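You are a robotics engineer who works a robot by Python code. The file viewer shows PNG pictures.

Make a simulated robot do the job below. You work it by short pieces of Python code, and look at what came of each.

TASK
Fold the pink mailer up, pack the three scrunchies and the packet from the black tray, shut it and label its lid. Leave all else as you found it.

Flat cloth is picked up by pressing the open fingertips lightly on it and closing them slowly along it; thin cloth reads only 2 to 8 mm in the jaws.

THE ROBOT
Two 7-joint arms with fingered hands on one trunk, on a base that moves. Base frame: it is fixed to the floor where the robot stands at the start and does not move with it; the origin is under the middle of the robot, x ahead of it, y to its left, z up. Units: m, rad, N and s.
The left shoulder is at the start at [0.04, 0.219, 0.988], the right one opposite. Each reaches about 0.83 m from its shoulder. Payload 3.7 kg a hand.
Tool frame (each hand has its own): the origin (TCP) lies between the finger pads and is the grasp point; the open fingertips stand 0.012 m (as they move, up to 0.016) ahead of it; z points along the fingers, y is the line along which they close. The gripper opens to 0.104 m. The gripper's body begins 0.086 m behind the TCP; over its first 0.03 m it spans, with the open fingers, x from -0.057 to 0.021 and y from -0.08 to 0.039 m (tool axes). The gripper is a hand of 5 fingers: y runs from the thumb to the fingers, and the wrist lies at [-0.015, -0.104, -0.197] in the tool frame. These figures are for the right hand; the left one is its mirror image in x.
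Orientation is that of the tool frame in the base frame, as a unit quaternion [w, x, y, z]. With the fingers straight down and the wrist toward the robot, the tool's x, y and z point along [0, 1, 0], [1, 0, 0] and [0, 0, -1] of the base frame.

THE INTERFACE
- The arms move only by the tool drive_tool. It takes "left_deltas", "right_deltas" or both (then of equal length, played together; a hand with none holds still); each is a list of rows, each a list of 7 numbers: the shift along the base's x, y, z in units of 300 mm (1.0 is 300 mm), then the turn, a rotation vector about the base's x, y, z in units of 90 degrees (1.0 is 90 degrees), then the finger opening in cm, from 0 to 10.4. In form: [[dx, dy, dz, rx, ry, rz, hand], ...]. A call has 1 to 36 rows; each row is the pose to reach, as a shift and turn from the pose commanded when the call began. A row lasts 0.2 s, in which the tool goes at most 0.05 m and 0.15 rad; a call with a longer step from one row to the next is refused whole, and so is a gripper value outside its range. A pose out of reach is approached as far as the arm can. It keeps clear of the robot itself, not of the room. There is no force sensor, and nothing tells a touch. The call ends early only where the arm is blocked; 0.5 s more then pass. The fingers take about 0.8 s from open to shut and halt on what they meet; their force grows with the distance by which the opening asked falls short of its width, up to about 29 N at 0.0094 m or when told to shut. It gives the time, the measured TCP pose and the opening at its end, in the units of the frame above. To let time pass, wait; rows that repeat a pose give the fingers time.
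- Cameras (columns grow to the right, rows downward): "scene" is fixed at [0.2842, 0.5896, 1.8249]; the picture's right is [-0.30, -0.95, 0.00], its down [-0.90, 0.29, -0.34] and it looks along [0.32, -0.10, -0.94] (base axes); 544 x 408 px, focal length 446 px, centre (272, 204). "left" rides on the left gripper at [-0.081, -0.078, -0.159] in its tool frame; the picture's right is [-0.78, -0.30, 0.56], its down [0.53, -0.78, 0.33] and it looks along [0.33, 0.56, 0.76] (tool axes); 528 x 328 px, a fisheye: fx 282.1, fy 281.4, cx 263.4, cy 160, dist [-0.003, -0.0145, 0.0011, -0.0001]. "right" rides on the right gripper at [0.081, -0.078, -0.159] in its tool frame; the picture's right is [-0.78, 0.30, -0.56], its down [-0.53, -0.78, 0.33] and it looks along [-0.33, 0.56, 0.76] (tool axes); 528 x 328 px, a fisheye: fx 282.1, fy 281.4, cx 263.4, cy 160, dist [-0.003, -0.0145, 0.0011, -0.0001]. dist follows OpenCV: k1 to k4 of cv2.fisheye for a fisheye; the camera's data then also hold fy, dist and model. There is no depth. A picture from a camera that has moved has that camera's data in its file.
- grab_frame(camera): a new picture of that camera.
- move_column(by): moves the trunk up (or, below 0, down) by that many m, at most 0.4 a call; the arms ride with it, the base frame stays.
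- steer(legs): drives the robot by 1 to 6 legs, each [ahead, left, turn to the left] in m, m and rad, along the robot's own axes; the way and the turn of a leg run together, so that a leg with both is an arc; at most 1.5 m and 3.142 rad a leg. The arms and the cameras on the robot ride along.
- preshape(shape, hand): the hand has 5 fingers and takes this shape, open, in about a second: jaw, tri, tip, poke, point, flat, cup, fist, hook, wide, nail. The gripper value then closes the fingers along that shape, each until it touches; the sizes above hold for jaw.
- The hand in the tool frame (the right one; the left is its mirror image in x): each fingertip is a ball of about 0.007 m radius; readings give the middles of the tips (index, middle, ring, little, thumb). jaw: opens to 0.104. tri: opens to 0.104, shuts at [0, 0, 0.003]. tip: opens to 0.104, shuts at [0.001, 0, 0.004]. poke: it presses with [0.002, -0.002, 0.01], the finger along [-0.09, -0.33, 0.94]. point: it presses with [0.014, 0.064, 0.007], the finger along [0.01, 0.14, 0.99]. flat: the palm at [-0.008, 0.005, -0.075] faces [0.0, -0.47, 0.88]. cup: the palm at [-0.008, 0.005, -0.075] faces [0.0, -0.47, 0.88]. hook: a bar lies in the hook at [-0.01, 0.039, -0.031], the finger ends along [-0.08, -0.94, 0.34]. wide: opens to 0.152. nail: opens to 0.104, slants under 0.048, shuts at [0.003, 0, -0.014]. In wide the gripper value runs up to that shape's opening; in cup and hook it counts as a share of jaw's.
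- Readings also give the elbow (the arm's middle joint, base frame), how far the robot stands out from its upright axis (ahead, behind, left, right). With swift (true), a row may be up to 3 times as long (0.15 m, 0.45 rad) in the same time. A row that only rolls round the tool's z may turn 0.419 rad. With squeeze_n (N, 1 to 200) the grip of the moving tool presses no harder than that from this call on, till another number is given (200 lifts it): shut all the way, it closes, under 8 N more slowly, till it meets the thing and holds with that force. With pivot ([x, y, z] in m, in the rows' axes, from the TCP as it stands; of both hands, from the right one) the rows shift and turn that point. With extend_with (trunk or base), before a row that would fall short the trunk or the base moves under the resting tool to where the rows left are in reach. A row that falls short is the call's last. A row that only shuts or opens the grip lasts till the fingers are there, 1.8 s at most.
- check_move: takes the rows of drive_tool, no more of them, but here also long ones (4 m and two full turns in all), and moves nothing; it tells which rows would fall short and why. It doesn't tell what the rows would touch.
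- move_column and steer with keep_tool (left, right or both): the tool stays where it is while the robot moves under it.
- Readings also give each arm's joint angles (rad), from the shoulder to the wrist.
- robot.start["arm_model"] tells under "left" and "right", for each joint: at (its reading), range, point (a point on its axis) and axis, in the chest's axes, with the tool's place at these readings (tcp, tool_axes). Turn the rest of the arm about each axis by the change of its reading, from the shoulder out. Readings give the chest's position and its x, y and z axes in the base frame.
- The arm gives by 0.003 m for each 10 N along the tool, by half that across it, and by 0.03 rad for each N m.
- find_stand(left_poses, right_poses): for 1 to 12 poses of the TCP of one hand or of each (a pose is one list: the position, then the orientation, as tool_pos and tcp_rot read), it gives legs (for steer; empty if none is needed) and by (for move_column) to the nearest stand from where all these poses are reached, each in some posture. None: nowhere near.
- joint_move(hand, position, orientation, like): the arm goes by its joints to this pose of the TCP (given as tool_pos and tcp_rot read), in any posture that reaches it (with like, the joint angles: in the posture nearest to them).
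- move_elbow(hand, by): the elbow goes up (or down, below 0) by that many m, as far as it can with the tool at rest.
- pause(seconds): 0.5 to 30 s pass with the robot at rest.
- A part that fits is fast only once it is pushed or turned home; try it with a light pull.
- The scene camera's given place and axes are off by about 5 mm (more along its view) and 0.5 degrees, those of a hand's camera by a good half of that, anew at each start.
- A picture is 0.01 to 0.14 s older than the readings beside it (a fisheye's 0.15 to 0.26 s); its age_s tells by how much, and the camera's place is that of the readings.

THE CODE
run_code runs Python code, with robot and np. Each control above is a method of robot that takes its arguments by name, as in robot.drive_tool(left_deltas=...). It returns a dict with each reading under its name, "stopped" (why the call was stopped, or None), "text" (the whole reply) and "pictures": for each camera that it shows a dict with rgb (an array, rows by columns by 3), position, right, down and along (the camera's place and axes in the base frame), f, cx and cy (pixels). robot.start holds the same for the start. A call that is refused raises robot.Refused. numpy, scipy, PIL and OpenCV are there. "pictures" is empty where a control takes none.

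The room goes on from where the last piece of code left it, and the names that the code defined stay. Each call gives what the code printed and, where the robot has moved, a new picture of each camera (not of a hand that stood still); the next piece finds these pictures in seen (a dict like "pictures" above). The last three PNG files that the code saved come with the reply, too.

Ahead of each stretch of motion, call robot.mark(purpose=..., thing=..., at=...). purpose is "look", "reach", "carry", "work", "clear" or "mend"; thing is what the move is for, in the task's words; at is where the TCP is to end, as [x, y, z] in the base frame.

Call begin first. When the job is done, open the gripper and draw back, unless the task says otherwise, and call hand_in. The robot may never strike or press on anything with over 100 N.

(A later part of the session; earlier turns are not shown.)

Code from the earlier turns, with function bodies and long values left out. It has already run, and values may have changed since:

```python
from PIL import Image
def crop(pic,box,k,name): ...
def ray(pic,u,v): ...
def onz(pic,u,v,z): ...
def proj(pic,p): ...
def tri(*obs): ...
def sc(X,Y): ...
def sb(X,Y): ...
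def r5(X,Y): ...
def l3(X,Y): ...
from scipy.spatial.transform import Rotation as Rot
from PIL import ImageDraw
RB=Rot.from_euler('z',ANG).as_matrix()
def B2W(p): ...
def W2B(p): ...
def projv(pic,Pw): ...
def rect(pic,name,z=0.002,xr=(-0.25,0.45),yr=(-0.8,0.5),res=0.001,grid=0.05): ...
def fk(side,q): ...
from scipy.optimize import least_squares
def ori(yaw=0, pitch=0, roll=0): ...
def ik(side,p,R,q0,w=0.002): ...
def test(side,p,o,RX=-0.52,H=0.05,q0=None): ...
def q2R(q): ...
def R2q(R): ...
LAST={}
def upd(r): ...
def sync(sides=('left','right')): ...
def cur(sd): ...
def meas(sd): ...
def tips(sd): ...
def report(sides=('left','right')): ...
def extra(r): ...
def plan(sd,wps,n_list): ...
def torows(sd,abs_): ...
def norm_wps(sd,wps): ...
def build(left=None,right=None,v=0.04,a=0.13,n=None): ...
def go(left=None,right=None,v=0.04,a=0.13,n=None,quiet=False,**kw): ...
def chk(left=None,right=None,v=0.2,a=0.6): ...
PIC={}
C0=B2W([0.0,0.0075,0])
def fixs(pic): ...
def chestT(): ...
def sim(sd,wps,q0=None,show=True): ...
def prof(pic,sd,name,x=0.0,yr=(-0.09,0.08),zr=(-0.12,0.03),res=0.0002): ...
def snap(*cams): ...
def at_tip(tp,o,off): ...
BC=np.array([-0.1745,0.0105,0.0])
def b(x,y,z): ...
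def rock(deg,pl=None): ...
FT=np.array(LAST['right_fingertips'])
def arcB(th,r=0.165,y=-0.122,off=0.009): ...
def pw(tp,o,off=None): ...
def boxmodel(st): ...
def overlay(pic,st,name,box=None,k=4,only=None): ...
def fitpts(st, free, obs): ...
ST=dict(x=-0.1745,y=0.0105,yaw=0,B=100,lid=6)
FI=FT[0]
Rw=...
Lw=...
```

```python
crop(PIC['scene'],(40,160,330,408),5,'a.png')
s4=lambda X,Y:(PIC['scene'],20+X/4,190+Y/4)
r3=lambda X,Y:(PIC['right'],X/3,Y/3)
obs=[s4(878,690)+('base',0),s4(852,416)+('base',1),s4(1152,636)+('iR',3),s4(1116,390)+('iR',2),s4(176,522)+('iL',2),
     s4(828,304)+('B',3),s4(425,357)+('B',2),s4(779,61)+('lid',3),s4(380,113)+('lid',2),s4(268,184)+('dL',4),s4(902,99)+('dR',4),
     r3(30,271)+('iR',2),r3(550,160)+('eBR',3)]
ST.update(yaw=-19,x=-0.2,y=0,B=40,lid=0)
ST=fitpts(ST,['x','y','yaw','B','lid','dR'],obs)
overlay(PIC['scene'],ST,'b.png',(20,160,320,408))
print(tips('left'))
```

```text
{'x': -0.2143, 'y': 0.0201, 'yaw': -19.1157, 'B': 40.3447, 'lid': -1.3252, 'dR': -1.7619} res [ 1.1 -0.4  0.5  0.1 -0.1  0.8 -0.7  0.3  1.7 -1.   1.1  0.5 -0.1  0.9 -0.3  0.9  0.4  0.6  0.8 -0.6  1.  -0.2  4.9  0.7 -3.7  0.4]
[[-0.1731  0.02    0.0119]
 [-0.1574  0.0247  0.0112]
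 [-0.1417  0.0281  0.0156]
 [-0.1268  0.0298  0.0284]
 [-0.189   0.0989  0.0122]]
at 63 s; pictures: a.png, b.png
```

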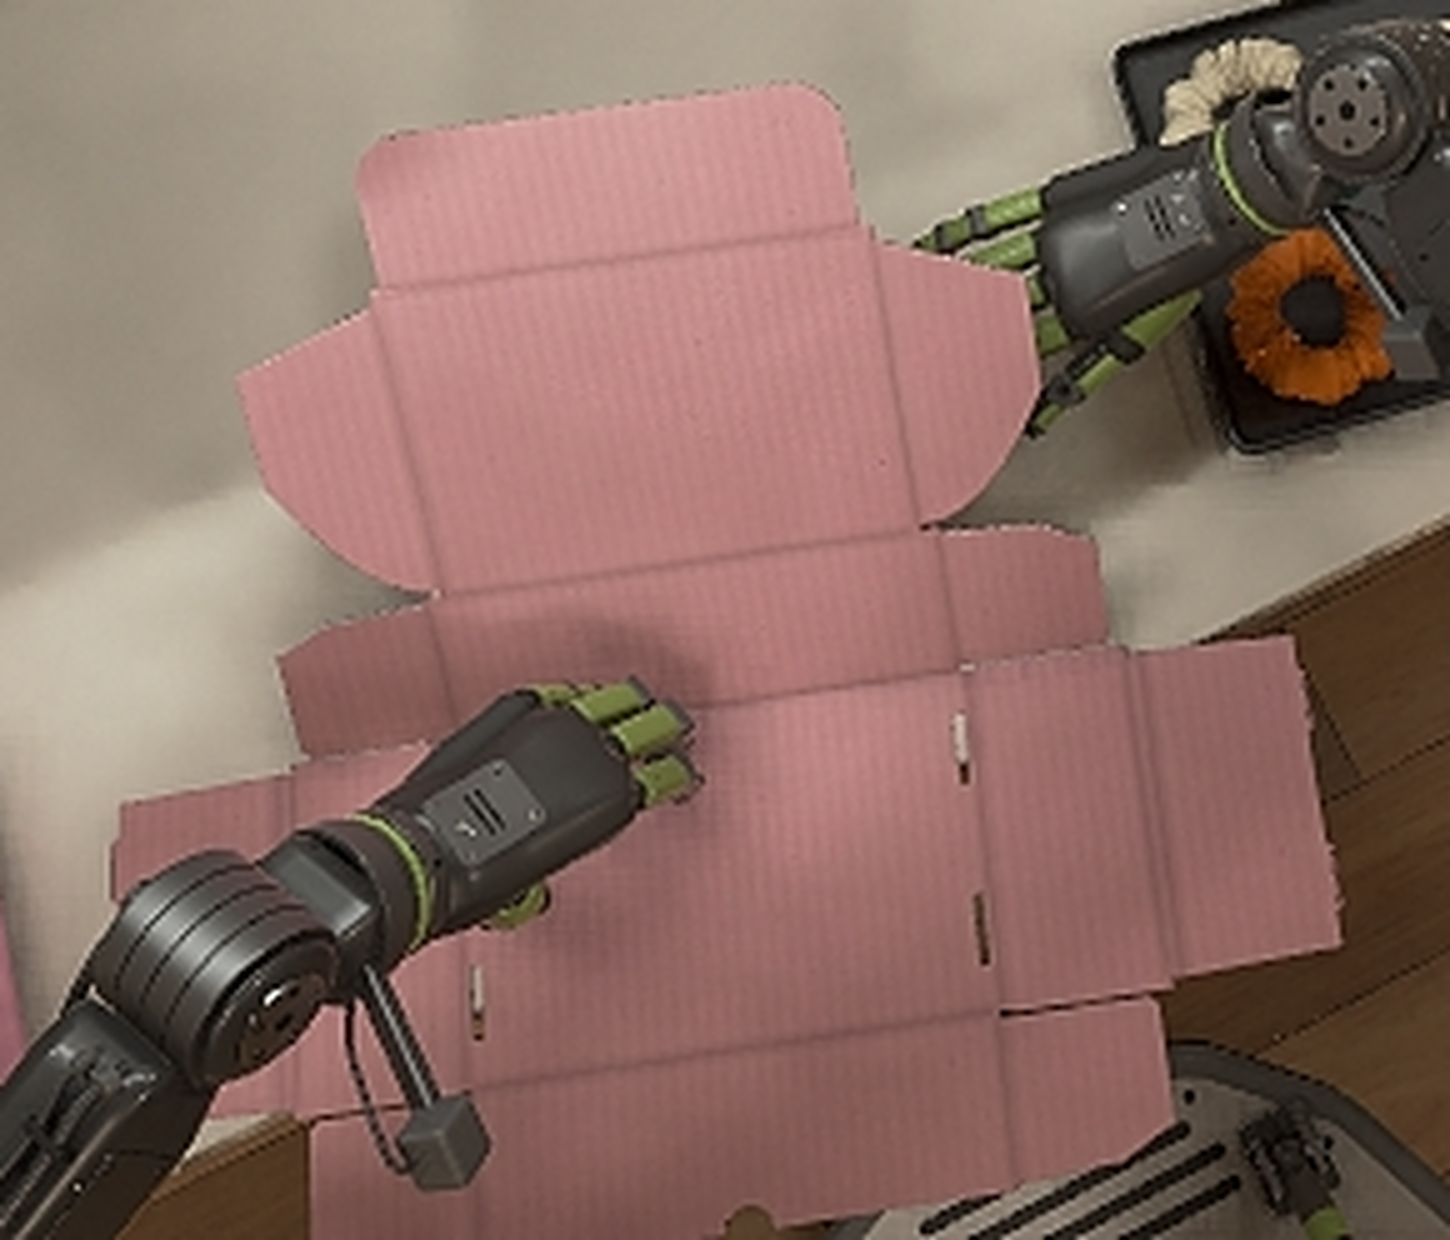

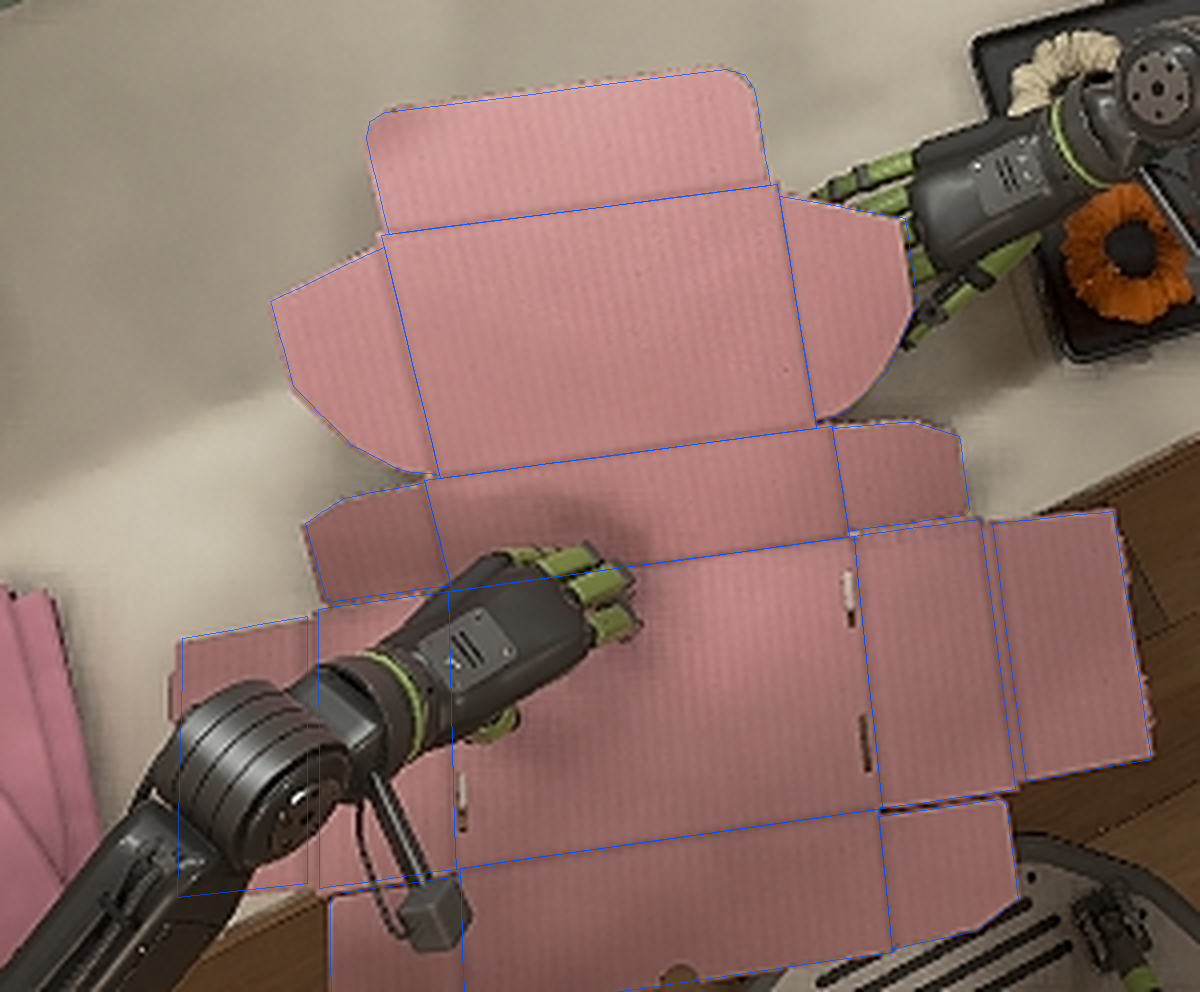

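```python
def L2B(p,st=None):
    st=ST if st is None else st
    return Rot.from_euler('z',st['yaw'],degrees=True).apply(p)+[st['x'],st['y'],0]
def B2L(p,st=None):
    st=ST if st is None else st
    return Rot.from_euler('z',-st['yaw'],degrees=True).apply(np.array(p)-[st['x'],st['y'],0])
FL=FT[3];Pv=np.array([-0.177,0.06,0])
c0=L2B([-0.0795,-0.25,-0.004])
def rotP(p,d): return Pv+Rot.from_euler('z',d,degrees=True).apply(p-Pv)
o1=(88,3,0)
Rw=[pw((-0.072,-0.24,0.048),(85,8,-3),FI),pw((-0.25,-0.245,0.055),(87,5,0),FL),pw((-0.385,-0.20,0.045),o1,FL),pw(c0+[-0.012,0,0],o1,FL)]+[pw(rotP(c0,d),o1,FL) for d in (6,12,19)]
Rw[1]=pw((-0.15,-0.268,0.06),(87,5,0),FL)
sim('right',Rw)
for w_ in Rw:
    print([ (w_[0]+ori(*w_[1])@np.array(t)).round(3).tolist() for t in list(FT)+[(0.081,-0.078,-0.159),(0,-0.08,-0.1)]])
chk(right=Rw,v=0.05)
```

```text
right [-0.066 -0.333  0.011] [ 0.87  0.7  -0.55  0.89  1.64 -1.55 -1.6 ] e 0.0 elb [-0.36 -0.42  0.2 ] wr [-0.07 -0.46  0.19]
right [-0.208 -0.336  0.018] [ 0.38  1.09 -0.43  1.59  1.84 -1.4  -1.37] e 0.0 elb [-0.49 -0.5   0.21] wr [-0.2  -0.46  0.21]
right [-0.442 -0.271  0.006] [ 0.23  1.81 -1.15  2.41  2.05 -0.44 -1.55] e 0.0001 elb [-0.57 -0.54  0.41] wr [-0.43 -0.39  0.2 ]
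right [-0.44  -0.261 -0.043] [ 0.18  1.64 -1.17  2.31  1.83 -0.4  -1.41] e 0.0 elb [-0.56 -0.54  0.35] wr [-0.43 -0.38  0.15]
right [-0.401 -0.28  -0.043] [ 0.25  1.6  -1.11  2.19  1.97 -0.54 -1.5 ] e 0.0 elb [-0.55 -0.54  0.34] wr [-0.39 -0.39  0.15]
right [-0.372 -0.296 -0.043] [ 0.29  1.56 -1.07  2.1   2.04 -0.64 -1.54] e 0.0 elb [-0.55 -0.54  0.33] wr [-0.36 -0.41  0.15]
right [-0.336 -0.311 -0.043] [ 0.35  1.49 -1.02  1.97  2.06 -0.76 -1.54] e 0.0 elb [-0.54 -0.54  0.31] wr [-0.33 -0.43  0.15]
[[-0.072, -0.24, 0.048], [-0.049, -0.233, 0.046], [-0.028, -0.242, 0.05], [-0.009, -0.269, 0.059], [-0.104, -0.28, 0.063], [-0.163, -0.424, 0.153], [-0.079, -0.426, 0.099]]
[[-0.215, -0.242, 0.051], [-0.192, -0.234, 0.047], [-0.171, -0.242, 0.05], [-0.15, -0.268, 0.06], [-0.245, -0.282, 0.069], [-0.294, -0.424, 0.17], [-0.212, -0.425, 0.111]]
[[-0.45, -0.175, 0.035], [-0.427, -0.167, 0.031], [-0.406, -0.175, 0.034], [-0.385, -0.2, 0.045], [-0.48, -0.215, 0.055], [-0.526, -0.354, 0.16], [-0.445, -0.356, 0.101]]
[[-0.448, -0.165, -0.014], [-0.426, -0.157, -0.018], [-0.405, -0.165, -0.015], [-0.383, -0.19, -0.004], [-0.478, -0.205, 0.006], [-0.524, -0.344, 0.111], [-0.443, -0.346, 0.052]]
[[-0.409, -0.184, -0.014], [-0.387, -0.176, -0.018], [-0.365, -0.184, -0.015], [-0.344, -0.209, -0.004], [-0.439, -0.224, 0.006], [-0.485, -0.363, 0.111], [-0.404, -0.365, 0.052]]
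[[-0.38, -0.2, -0.014], [-0.358, -0.192, -0.018], [-0.336, -0.2, -0.015], [-0.315, -0.225, -0.004], [-0.41, -0.24, 0.006], [-0.456, -0.379, 0.111], [-0.375, -0.381, 0.052]]
[[-0.344, -0.215, -0.014], [-0.322, -0.207, -0.018], [-0.301, -0.215, -0.015], [-0.279, -0.24, -0.004], [-0.374, -0.255, 0.006], [-0.42, -0.394, 0.111], [-0.339, -0.396, 0.052]]
every row is in reach
right fingertips at the last pose, as now bent (base frame): [[0.316, 0.514, 0.747], [0.337, 0.527, 0.741], [0.359, 0.521, 0.746], [0.385, 0.501, 0.756], [0.292, 0.469, 0.765]]
at 63 s; pictures: scene
```

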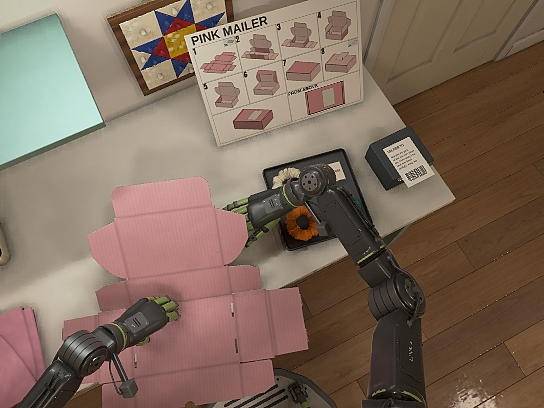

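```python
robot.mark(purpose='mend',thing='pink mailer (square it again)',at=list(map(float,B2W(Rw[-1][0]))))
p,R,w=cur('left')
go(left=[((p[0],p[1],0.0122),None,None)],right=Rw,v=[0.03,0.045,0.045,0.025,0.018,0.018,0.018])
snap('scene','left','right')
ST.update(x=-0.199,y=0.01,yaw=0)
overlay(PIC['scene'],ST,'b.png',(20,160,320,408))
```

```text
>> left joints allow a turn about the tool's z of: [2.967, -2.793]
>> right joints allow a turn about the tool's z of: [1.571, -2.618]
t 68.7 stopped None
left p [-0.1788  0.0602  0.0153] err [ 0.0017 -0.0003  0.0031] rot err [-0.4 -0.3  0.1] w 0.0624 q [ 1.03  0.73 -1.33  1.84  1.34 -0.92 -0.31] elbow [-0.35  0.41  0.23]
right p [-0.3367 -0.309  -0.0409] err [-0.0007  0.0015  0.0026] rot err [ 0.2 -0.1  0.4] w 0.096 q [-0.23  1.41 -0.35  1.97  1.96 -0.88 -1.49] elbow [-0.56 -0.53  0.29]
at 69 s; pictures: scene, right, b.png
```

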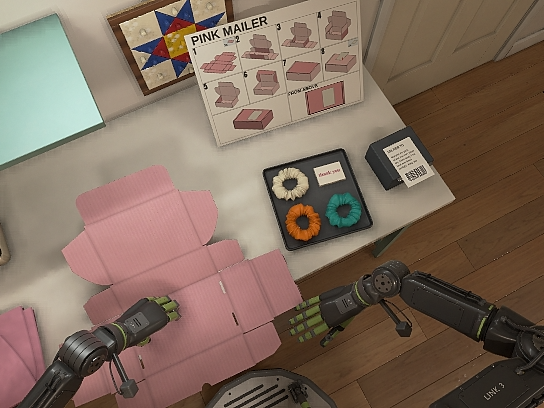

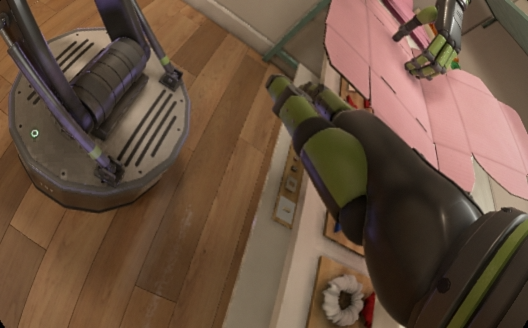

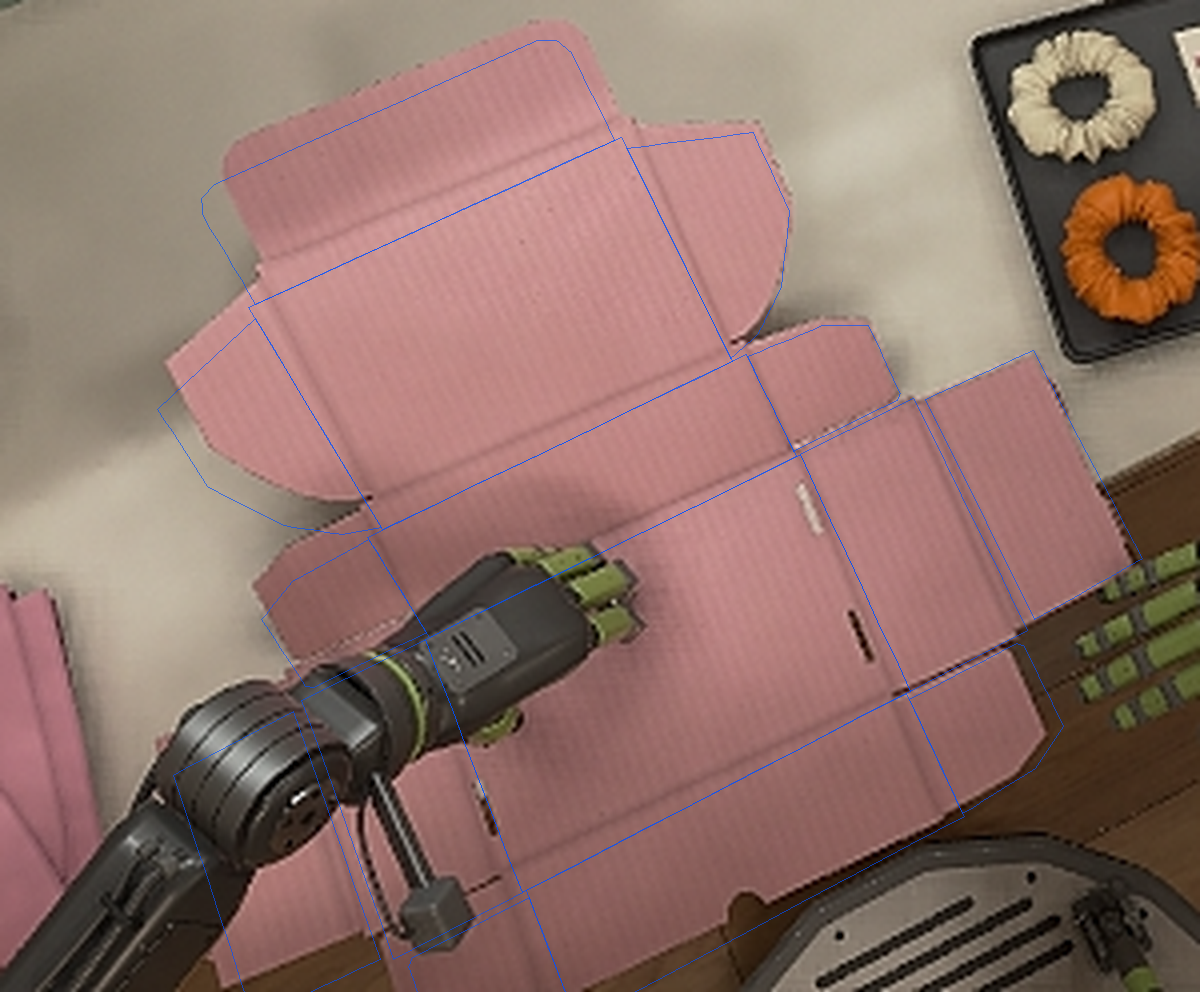

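```python
s4=lambda X,Y:(PIC['scene'],20+X/4,160+Y/4)
obs=[s4(896,692)+('base',0),s4(795,449)+('base',1),s4(1031,351)+('iR',2),s4(224,987)+('iL',3),s4(1047,734)+('eFR',3),
     s4(742,341)+('B',3),s4(365,500)+('B',2),s4(628,116)+('lid',3),s4(258,266)+('lid',2),s4(165,364)+('dL',4),s4(757,122)+('dR',4)]
ST.update(dR=0,lid=0)
ST=fitpts(ST,['x','y','yaw','B','lid'],obs)
print(B2L(tips('left')))
def lp(p,o,off=None,w=None):
    o=(o[0]+ST['yaw'],o[1],o[2]); return (at_tip(L2B(p),o,np.zeros(3) if off is None else off),o,w)
def show(wp,pts):
    print([B2L(wp[0]+(ori(*wp[1]) if np.ndim(wp[1])==1 else wp[1])@np.array(t)).round(3).tolist() for t in pts])
HP=list(FT)+[(0.081,-0.078,-0.159),(0,-0.08,-0.1),(-0.058,0.01,-0.08)]
def arcF(th,r=0.055,y=-0.108,off=0.009):
    t=np.radians(th);return np.array([-0.0765-r*np.cos(t)-off*np.sin(t),y,0.001+r*np.sin(t)-off*np.cos(t)])
Rw=[lp((-0.105,-0.235,-0.02),(88,14,0),FL),lp((-0.130,-0.205,-0.028),(88,28,0),FL),lp((-0.132,-0.11,-0.026),(88,30,0),FL)]+[lp(arcF(t),(88,pt,0),FL) for t,pt in ((5,30),(25,28),(45,24),(65,20),(85,16),(105,14),(120,12))]
sim('right',Rw)
for w_ in Rw: show(w_,HP)
```

```text
{'x': -0.1889, 'y': 0.0149, 'yaw': -2.5893, 'B': 28.307, 'lid': 8.1749} res [-0.6 -0.4 -0.1  0.   0.3  1.1  0.7 -0.2 -0.5 -0.2  0.1 -0.4 -0.3  0.4 -0.2  0.4  0.1  0.4  0.2 -0.2  0.1 -0.5]
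[[ 0.015   0.0062  0.0115]
 [ 0.0301  0.012   0.0136]
 [ 0.046   0.0157  0.0152]
 [ 0.0608  0.018   0.028 ]
 [-0.0053  0.0845  0.0116]]
right [-0.364 -0.274 -0.073] [-0.4   1.28 -0.31  1.92  2.1  -0.82 -1.7 ] e 0.0 elb [-0.59 -0.53  0.25] wr [-0.36 -0.42  0.09]
right [-0.386 -0.229 -0.095] [-0.43  1.06 -0.3   1.8   2.22 -0.95 -1.94] e 0.0 elb [-0.62 -0.5   0.19] wr [-0.39 -0.41  0.03]
right [-0.384 -0.131 -0.094] [-0.28  0.9  -0.5   1.92  1.97 -0.79 -1.72] e 0.0 elb [-0.61 -0.47  0.15] wr [-0.38 -0.32  0.02]
right [-0.383 -0.129 -0.071] [-0.29  0.95 -0.49  2.    1.96 -0.76 -1.65] e 0.0 elb [-0.6  -0.48  0.16] wr [-0.38 -0.32  0.05]
right [-0.382 -0.132 -0.05 ] [-0.28  1.02 -0.49  2.08  1.92 -0.73 -1.53] e 0.0 elb [-0.6  -0.49  0.18] wr [-0.38 -0.32  0.07]
right [-0.374 -0.137 -0.029] [-0.21  1.09 -0.5   2.17  1.81 -0.71 -1.34] e 0.0 elb [-0.58 -0.5   0.19] wr [-0.37 -0.31  0.11]
right [-0.36  -0.142 -0.012] [-0.12  1.12 -0.51  2.22  1.7  -0.75 -1.14] e 0.0 elb [-0.57 -0.51  0.2 ] wr [-0.36 -0.31  0.14]
right [-0.343 -0.146  0.   ] [-0.01  1.11 -0.52  2.24  1.61 -0.83 -0.99] e 0.0 elb [-0.55 -0.5   0.2 ] wr [-0.34 -0.3   0.16]
right [-0.324 -0.149  0.004] [ 0.08  1.07 -0.54  2.2   1.59 -0.91 -0.93] e 0.0 elb [-0.54 -0.5   0.19] wr [-0.32 -0.3   0.17]
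right [-0.31  -0.152  0.003] [ 0.15  1.04 -0.56  2.17  1.55 -0.97 -0.9 ] e 0.0 elb [-0.52 -0.49  0.18] wr [-0.31 -0.3   0.17]
[[-0.17, -0.209, -0.026], [-0.147, -0.2, -0.028], [-0.126, -0.208, -0.026], [-0.105, -0.235, -0.02], [-0.2, -0.251, -0.014], [-0.246, -0.408, 0.063], [-0.165, -0.399, 0.005], [-0.104, -0.309, 0.007]]
[[-0.195, -0.178, -0.028], [-0.172, -0.169, -0.028], [-0.151, -0.178, -0.027], [-0.13, -0.205, -0.028], [-0.225, -0.222, -0.027], [-0.272, -0.393, 0.009], [-0.19, -0.37, -0.044], [-0.129, -0.283, -0.019]]
[[-0.197, -0.083, -0.025], [-0.174, -0.074, -0.024], [-0.153, -0.083, -0.024], [-0.132, -0.11, -0.026], [-0.227, -0.127, -0.025], [-0.274, -0.299, 0.005], [-0.192, -0.274, -0.048], [-0.131, -0.188, -0.02]]
[[-0.197, -0.081, -0.002], [-0.174, -0.072, -0.002], [-0.153, -0.081, -0.002], [-0.132, -0.108, -0.003], [-0.227, -0.125, -0.003], [-0.274, -0.297, 0.027], [-0.192, -0.272, -0.025], [-0.131, -0.186, 0.003]]
[[-0.195, -0.081, 0.017], [-0.173, -0.072, 0.016], [-0.151, -0.081, 0.017], [-0.13, -0.108, 0.016], [-0.225, -0.125, 0.017], [-0.272, -0.296, 0.053], [-0.19, -0.273, 0.0], [-0.129, -0.186, 0.025]]
[[-0.187, -0.081, 0.032], [-0.164, -0.072, 0.031], [-0.143, -0.081, 0.032], [-0.122, -0.108, 0.034], [-0.216, -0.125, 0.036], [-0.263, -0.293, 0.084], [-0.182, -0.274, 0.029], [-0.121, -0.185, 0.048]]
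[[-0.173, -0.081, 0.044], [-0.15, -0.072, 0.043], [-0.129, -0.081, 0.044], [-0.108, -0.108, 0.047], [-0.203, -0.125, 0.051], [-0.249, -0.289, 0.111], [-0.168, -0.273, 0.055], [-0.107, -0.184, 0.067]]
[[-0.155, -0.081, 0.05], [-0.133, -0.073, 0.048], [-0.112, -0.081, 0.05], [-0.09, -0.108, 0.055], [-0.185, -0.125, 0.061], [-0.232, -0.284, 0.132], [-0.15, -0.272, 0.074], [-0.089, -0.183, 0.08]]
[[-0.136, -0.082, 0.051], [-0.113, -0.073, 0.048], [-0.092, -0.081, 0.051], [-0.071, -0.108, 0.056], [-0.166, -0.124, 0.063], [-0.212, -0.281, 0.139], [-0.131, -0.272, 0.082], [-0.07, -0.182, 0.084]]
[[-0.122, -0.082, 0.047], [-0.099, -0.073, 0.044], [-0.078, -0.082, 0.047], [-0.057, -0.108, 0.053], [-0.151, -0.124, 0.06], [-0.198, -0.278, 0.142], [-0.117, -0.271, 0.084], [-0.056, -0.181, 0.083]]
at 69 s; pictures: none, as the robot has not moved
```

```python
robot.mark(purpose='work',thing='pink mailer front wall',at=list(map(float,B2W(Rw[-1][0]))))
p,R,w=cur('left')
go(left=[((p[0],p[1],0.011),None,None)],right=Rw,v=[0.03,0.03,0.035]+[0.025]*7)
snap('scene','left','right')
ST.update(F=120)
overlay(PIC['scene'],ST,'b.png',(20,160,320,408))
overlay(PIC['left'],ST,'a.png',k=3)
```

```text
>> left joints allow a turn about the tool's z of: [2.967, -2.793]
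>> right joints allow a turn about the tool's z of: [1.047, -4.014]
t 72.0 stopped None
left p [-0.1792  0.0609  0.0154] err [0.0013 0.0004 0.0044] rot err [-0.4 -0.5  0.3] w 0.067 q [ 1.03  0.73 -1.32  1.84  1.34 -0.92 -0.3 ] elbow [-0.35  0.41  0.22]
right p [-0.3118 -0.1507  0.0046] err [-0.002   0.0008  0.0018] rot err [-0.2 -0.2  0.1] w 0.096 q [ 0.18  1.08 -0.6   2.19  1.57 -0.93 -0.88] elbow [-0.52 -0.49  0.19]
at 72 s; pictures: scene, right, left, b.png, a.png
```

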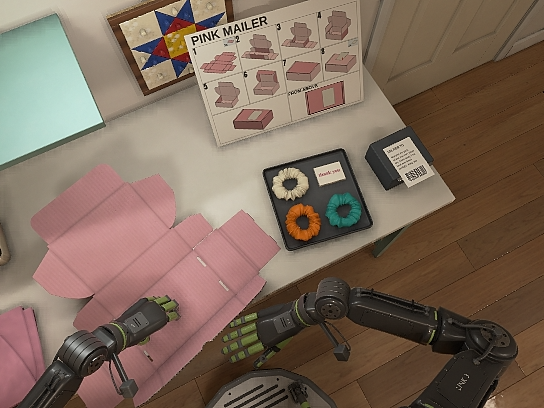

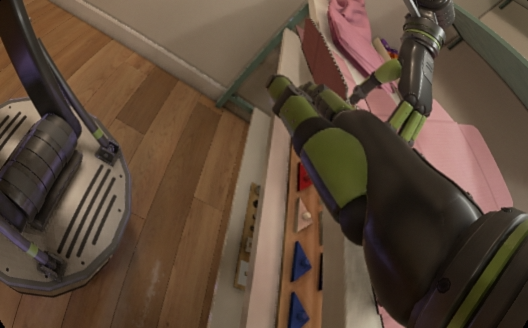

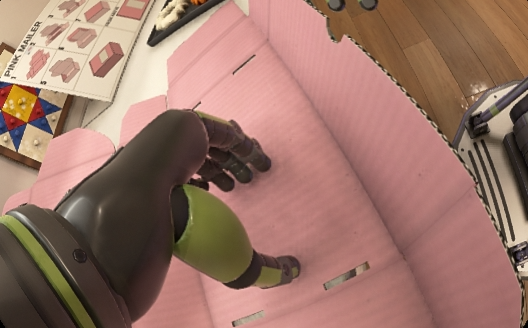

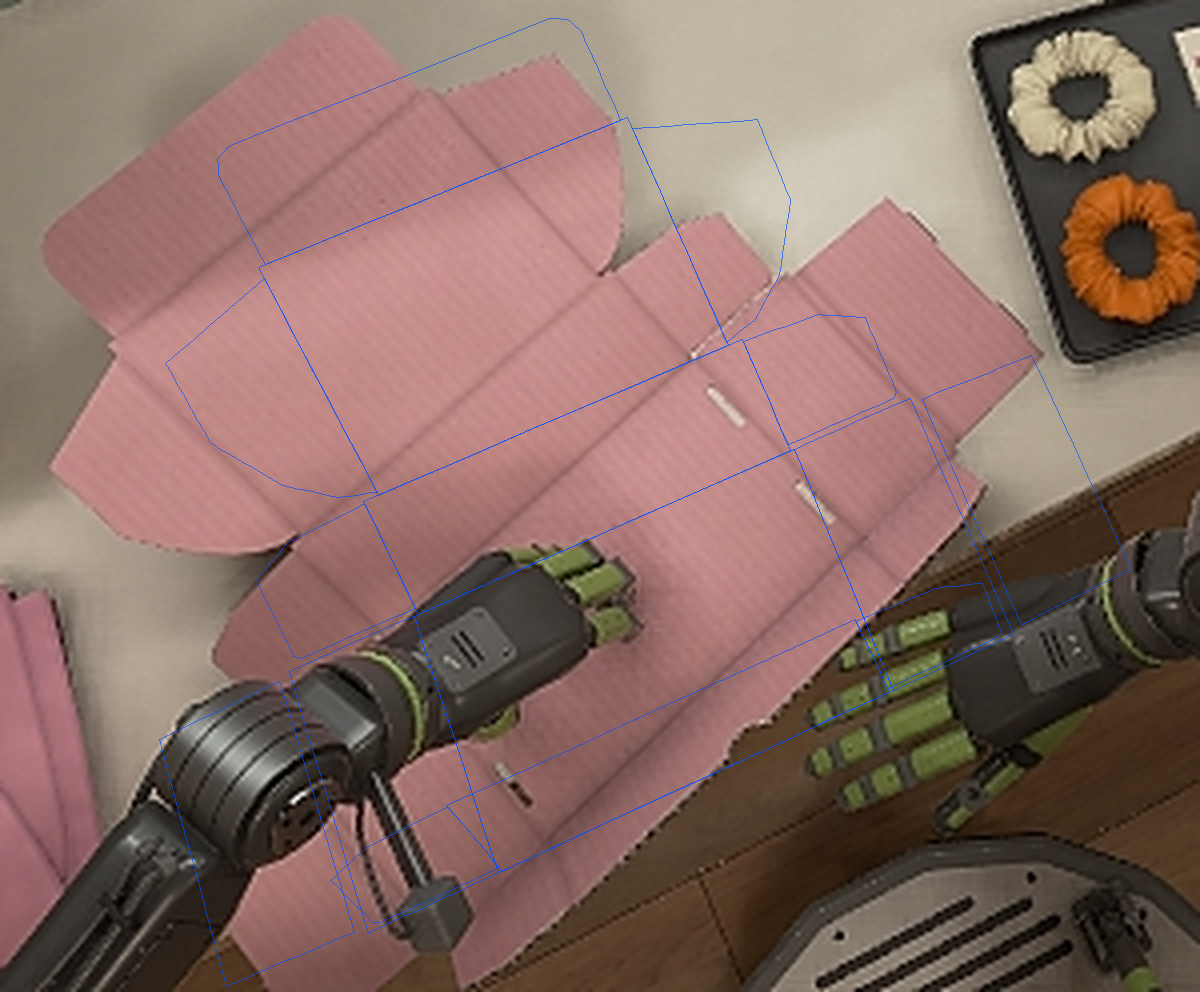

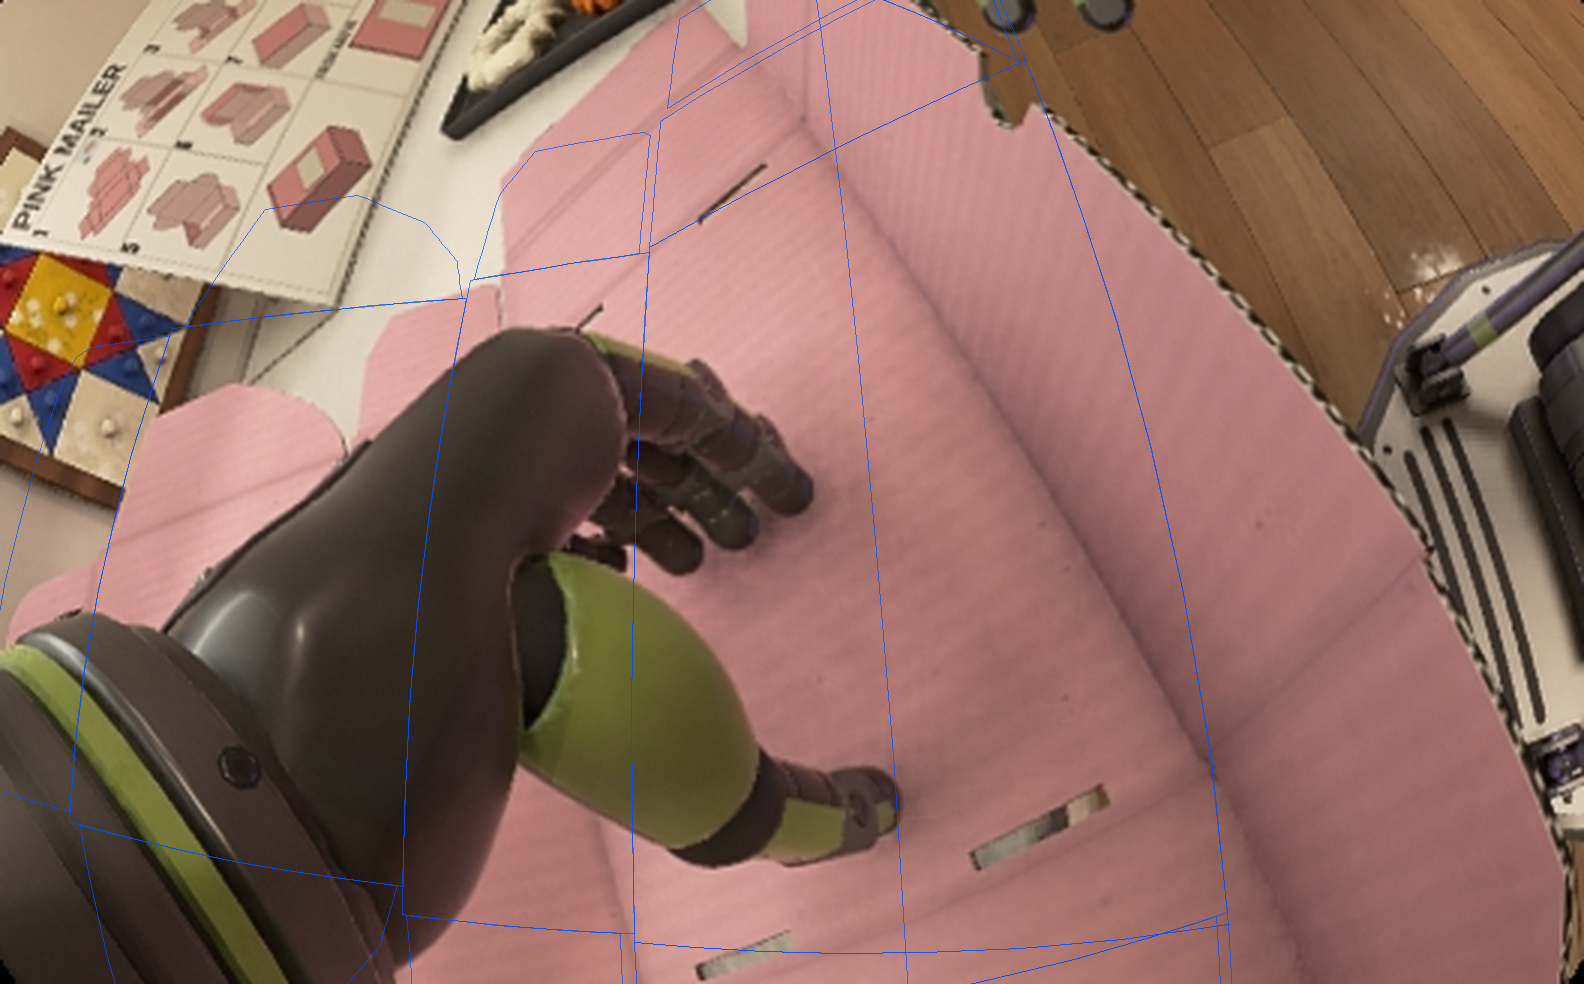

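```python
s4=lambda X,Y:(PIC['scene'],20+X/4,160+Y/4)
l3=lambda X,Y:(PIC['left'],X/3,Y/3)
old=dict(ST)
obs=[s4(866,537)+('base',0),s4(692,357)+('base',1),s4(887,198)+('iR',2),s4(1042,354)+('iR',3),s4(551,838)+('base',3),s4(985,487)+('eFR',3),s4(460,990)+('eFL',3),
     s4(607,272)+('B',3),s4(291,545)+('B',2),s4(431,87)+('lid',3),s4(108,343)+('lid',2),s4(48,467)+('dL',4),s4(553,54)+('dR',4),
     l3(1428,558)+('F',2),l3(1212,755)+('F',1),l3(803,118)+('F',0)]
ST.update(F=70,yaw=18,x=-0.17)
ST=fitpts(ST,['x','y','yaw','B','lid','F'],obs)
overlay(PIC['scene'],ST,'b.png',(20,160,320,408))
A=Rot.from_euler('z',ST['yaw']-old['yaw'],degrees=True).as_matrix()[:2,:2]
pv=np.linalg.solve(np.eye(2)-A,np.array([ST['x'],ST['y']])-A@np.array([old['x'],old['y']]));print('pivot',pv)
print(tips('left'),LAST['left_fingertips']);print(B2L(tips('right')))
```

```text
{'x': -0.152, 'y': 0.0153, 'yaw': 17.3784, 'B': 27.5066, 'lid': 3.0781, 'F': 53.4063} res [-0.1  2.2  1.1  1.8  0.2  1.6  0.7  1.8  0.   2.3  1.1  1.2  1.8  1.9  1.2  1.2  1.4  1.5 -0.8  2.2  2.2  1.7  1.8  1.5 -0.1  1.9 -1.8 -1.4 -3.1
  1.4  0.4  5.3]
pivot [-0.1716  0.1199]
[[-0.1748  0.0221  0.012 ]
 [-0.158   0.0253  0.0113]
 [-0.1426  0.0292  0.0154]
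 [-0.1277  0.0309  0.0283]
 [-0.1875  0.1009  0.0118]] [[-0.006, 0.0386, 0.0037], [0.0111, 0.0399, 0.0045], [0.027, 0.0402, 0.0005], [0.0419, 0.0426, -0.0122], [0.0025, -0.0408, 0.0032]]
[[-0.1801 -0.024   0.0496]
 [-0.1554 -0.0226  0.0455]
 [-0.1372 -0.039   0.0498]
 [-0.1256 -0.0694  0.0595]
 [-0.2242 -0.053   0.0608]]
at 72 s; pictures: b.png
```

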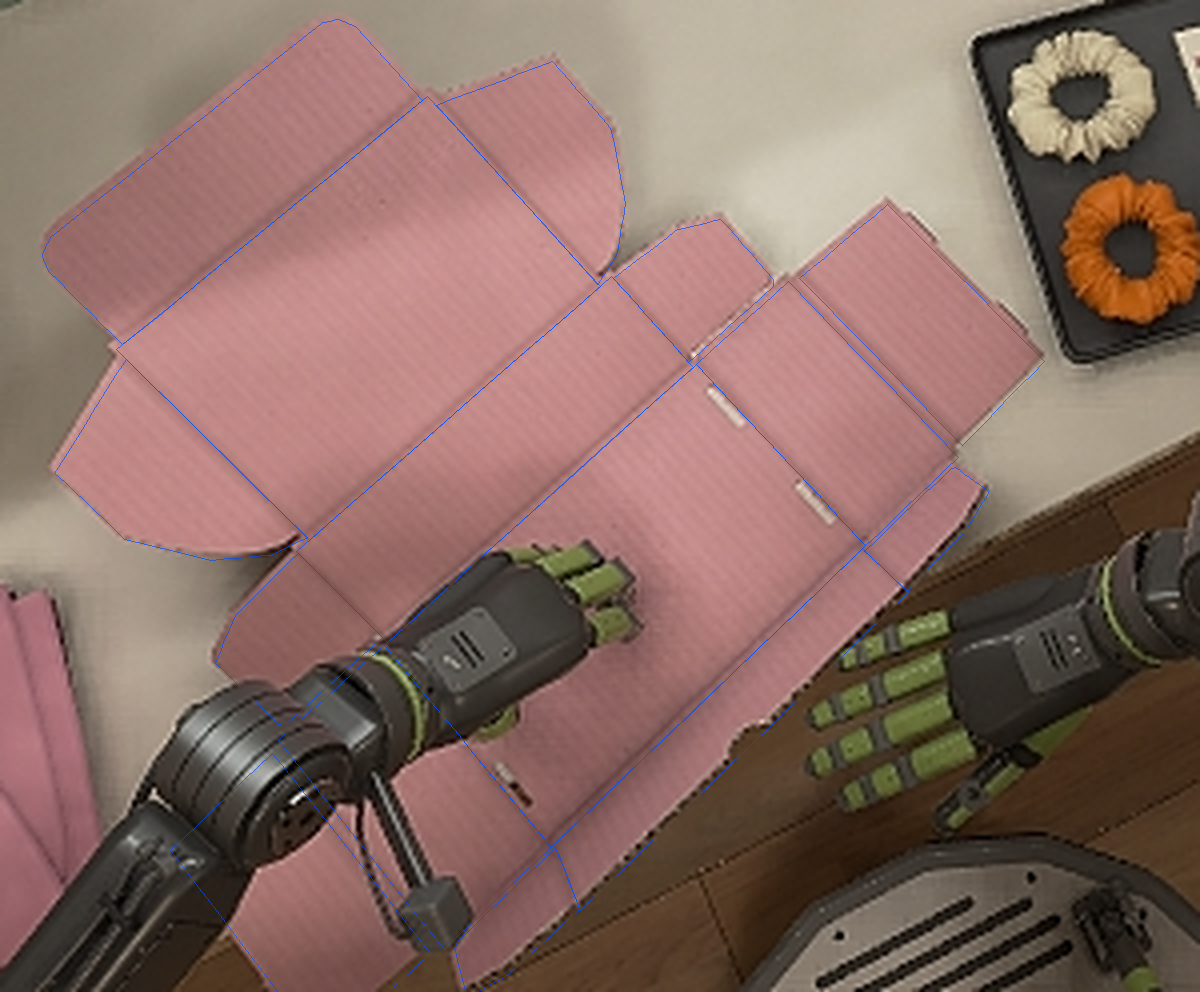

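```python
robot.mark(purpose='mend',thing='pink mailer front wall',at=list(map(float,B2W(lp(arcF(20,y=-0.04),(80,22,0),FL)[0]))))
p,R,w=cur('left')
Lw=[None,((p[0],p[1],0.02),None,7.0),lp((0.016,0.015,0.021),(-85,0,0),None,9.0)]
Rw=[lp((-0.148,-0.065,0.045),(72,14,0),FL),lp((-0.15,-0.055,0.022),(76,18,0),FL),lp(arcF(14,y=-0.045),(78,22,0),FL)]
sim('left',Lw);sim('right',Rw)
for w_ in Rw: show(w_,HP);print(w_[0]+ori(*w_[1])@np.array([-0.058,0.01,-0.08]),w_[0]+ori(*w_[1])@np.array([-0.04,-0.08,-0.1]))
```

```text
left [-0.18   0.061  0.011] [ 1.03  0.74 -1.33  1.85  1.34 -0.92 -0.31] e 0.0 elb [-0.35  0.41  0.22] wr [-0.19  0.17  0.21]
left [-0.18   0.061  0.02 ] [ 1.04  0.74 -1.32  1.86  1.35 -0.94 -0.3 ] e 0.0 elb [-0.35  0.41  0.23] wr [-0.19  0.17  0.22]
left [-0.141  0.034  0.021] [ 1.07  0.62 -1.32  1.73  1.26 -0.94 -0.16] e 0.0 elb [-0.33  0.38  0.22] wr [-0.17  0.14  0.22]
right [-0.329 -0.154 -0.008] [ 0.12  1.09 -0.6   2.17  1.65 -0.92 -1.04] e 0.0 elb [-0.53 -0.5   0.19] wr [-0.32 -0.3   0.16]
right [-0.329 -0.145 -0.035] [ 0.1   1.   -0.62  2.04  1.73 -0.96 -1.25] e 0.0 elb [-0.53 -0.49  0.17] wr [-0.3  -0.3   0.12]
right [-0.313 -0.128 -0.055] [ 0.14  0.88 -0.64  1.9   1.79 -1.02 -1.37] e 0.0 elb [-0.52 -0.46  0.14] wr [-0.28 -0.3   0.09]
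[[-0.203, -0.022, 0.039], [-0.179, -0.02, 0.037], [-0.161, -0.034, 0.039], [-0.148, -0.065, 0.045], [-0.244, -0.055, 0.051], [-0.332, -0.193, 0.128], [-0.251, -0.206, 0.07], [-0.167, -0.136, 0.072]]
[-0.2708 -0.1645  0.0724] [-0.2898 -0.2565  0.0701]
[[-0.208, -0.015, 0.018], [-0.184, -0.011, 0.016], [-0.165, -0.024, 0.018], [-0.15, -0.055, 0.022], [-0.246, -0.052, 0.027], [-0.326, -0.2, 0.092], [-0.243, -0.204, 0.035], [-0.165, -0.129, 0.044]]
[-0.2705 -0.1569  0.0442] [-0.2831 -0.2496  0.0354]
[[-0.191, -0.007, 0.003], [-0.168, -0.002, 0.002], [-0.148, -0.015, 0.004], [-0.132, -0.045, 0.006], [-0.228, -0.045, 0.009], [-0.303, -0.201, 0.063], [-0.22, -0.198, 0.007], [-0.144, -0.121, 0.023]]
[-0.2536 -0.143   0.0225] [-0.263  -0.2352  0.0073]
at 72 s; pictures: none, as the robot has not moved
```

```python
go(left=Lw[1:],right=Rw[:2],v=0.02)
snap('scene','left','right')
overlay(PIC['scene'],ST,'b.png',(20,160,320,408))
overlay(PIC['left'],ST,'a.png',k=3)
```

```text
>> left joints allow a turn about the tool's z of: [2.793, -2.967]
>> right joints allow a turn about the tool's z of: [2.793, -3.84]
t 73.6 stopped None
left p [-0.1397  0.0363  0.0206] err [ 0.0015  0.0019 -0.0004] rot err [-0.2 -0.3 -0.3] w 0.0898 q [ 1.06  0.62 -1.31  1.73  1.26 -0.94 -0.17] elbow [-0.33  0.38  0.22]
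right p [-0.3296 -0.1439 -0.0329] err [-0.0003  0.0012  0.002 ] rot err [ 0.  -0.1 -0.1] w 0.096 q [ 0.1   1.01 -0.62  2.05  1.75 -0.95 -1.26] elbow [-0.53 -0.49  0.17]
at 74 s; pictures: scene, right, left, b.png, a.png
```

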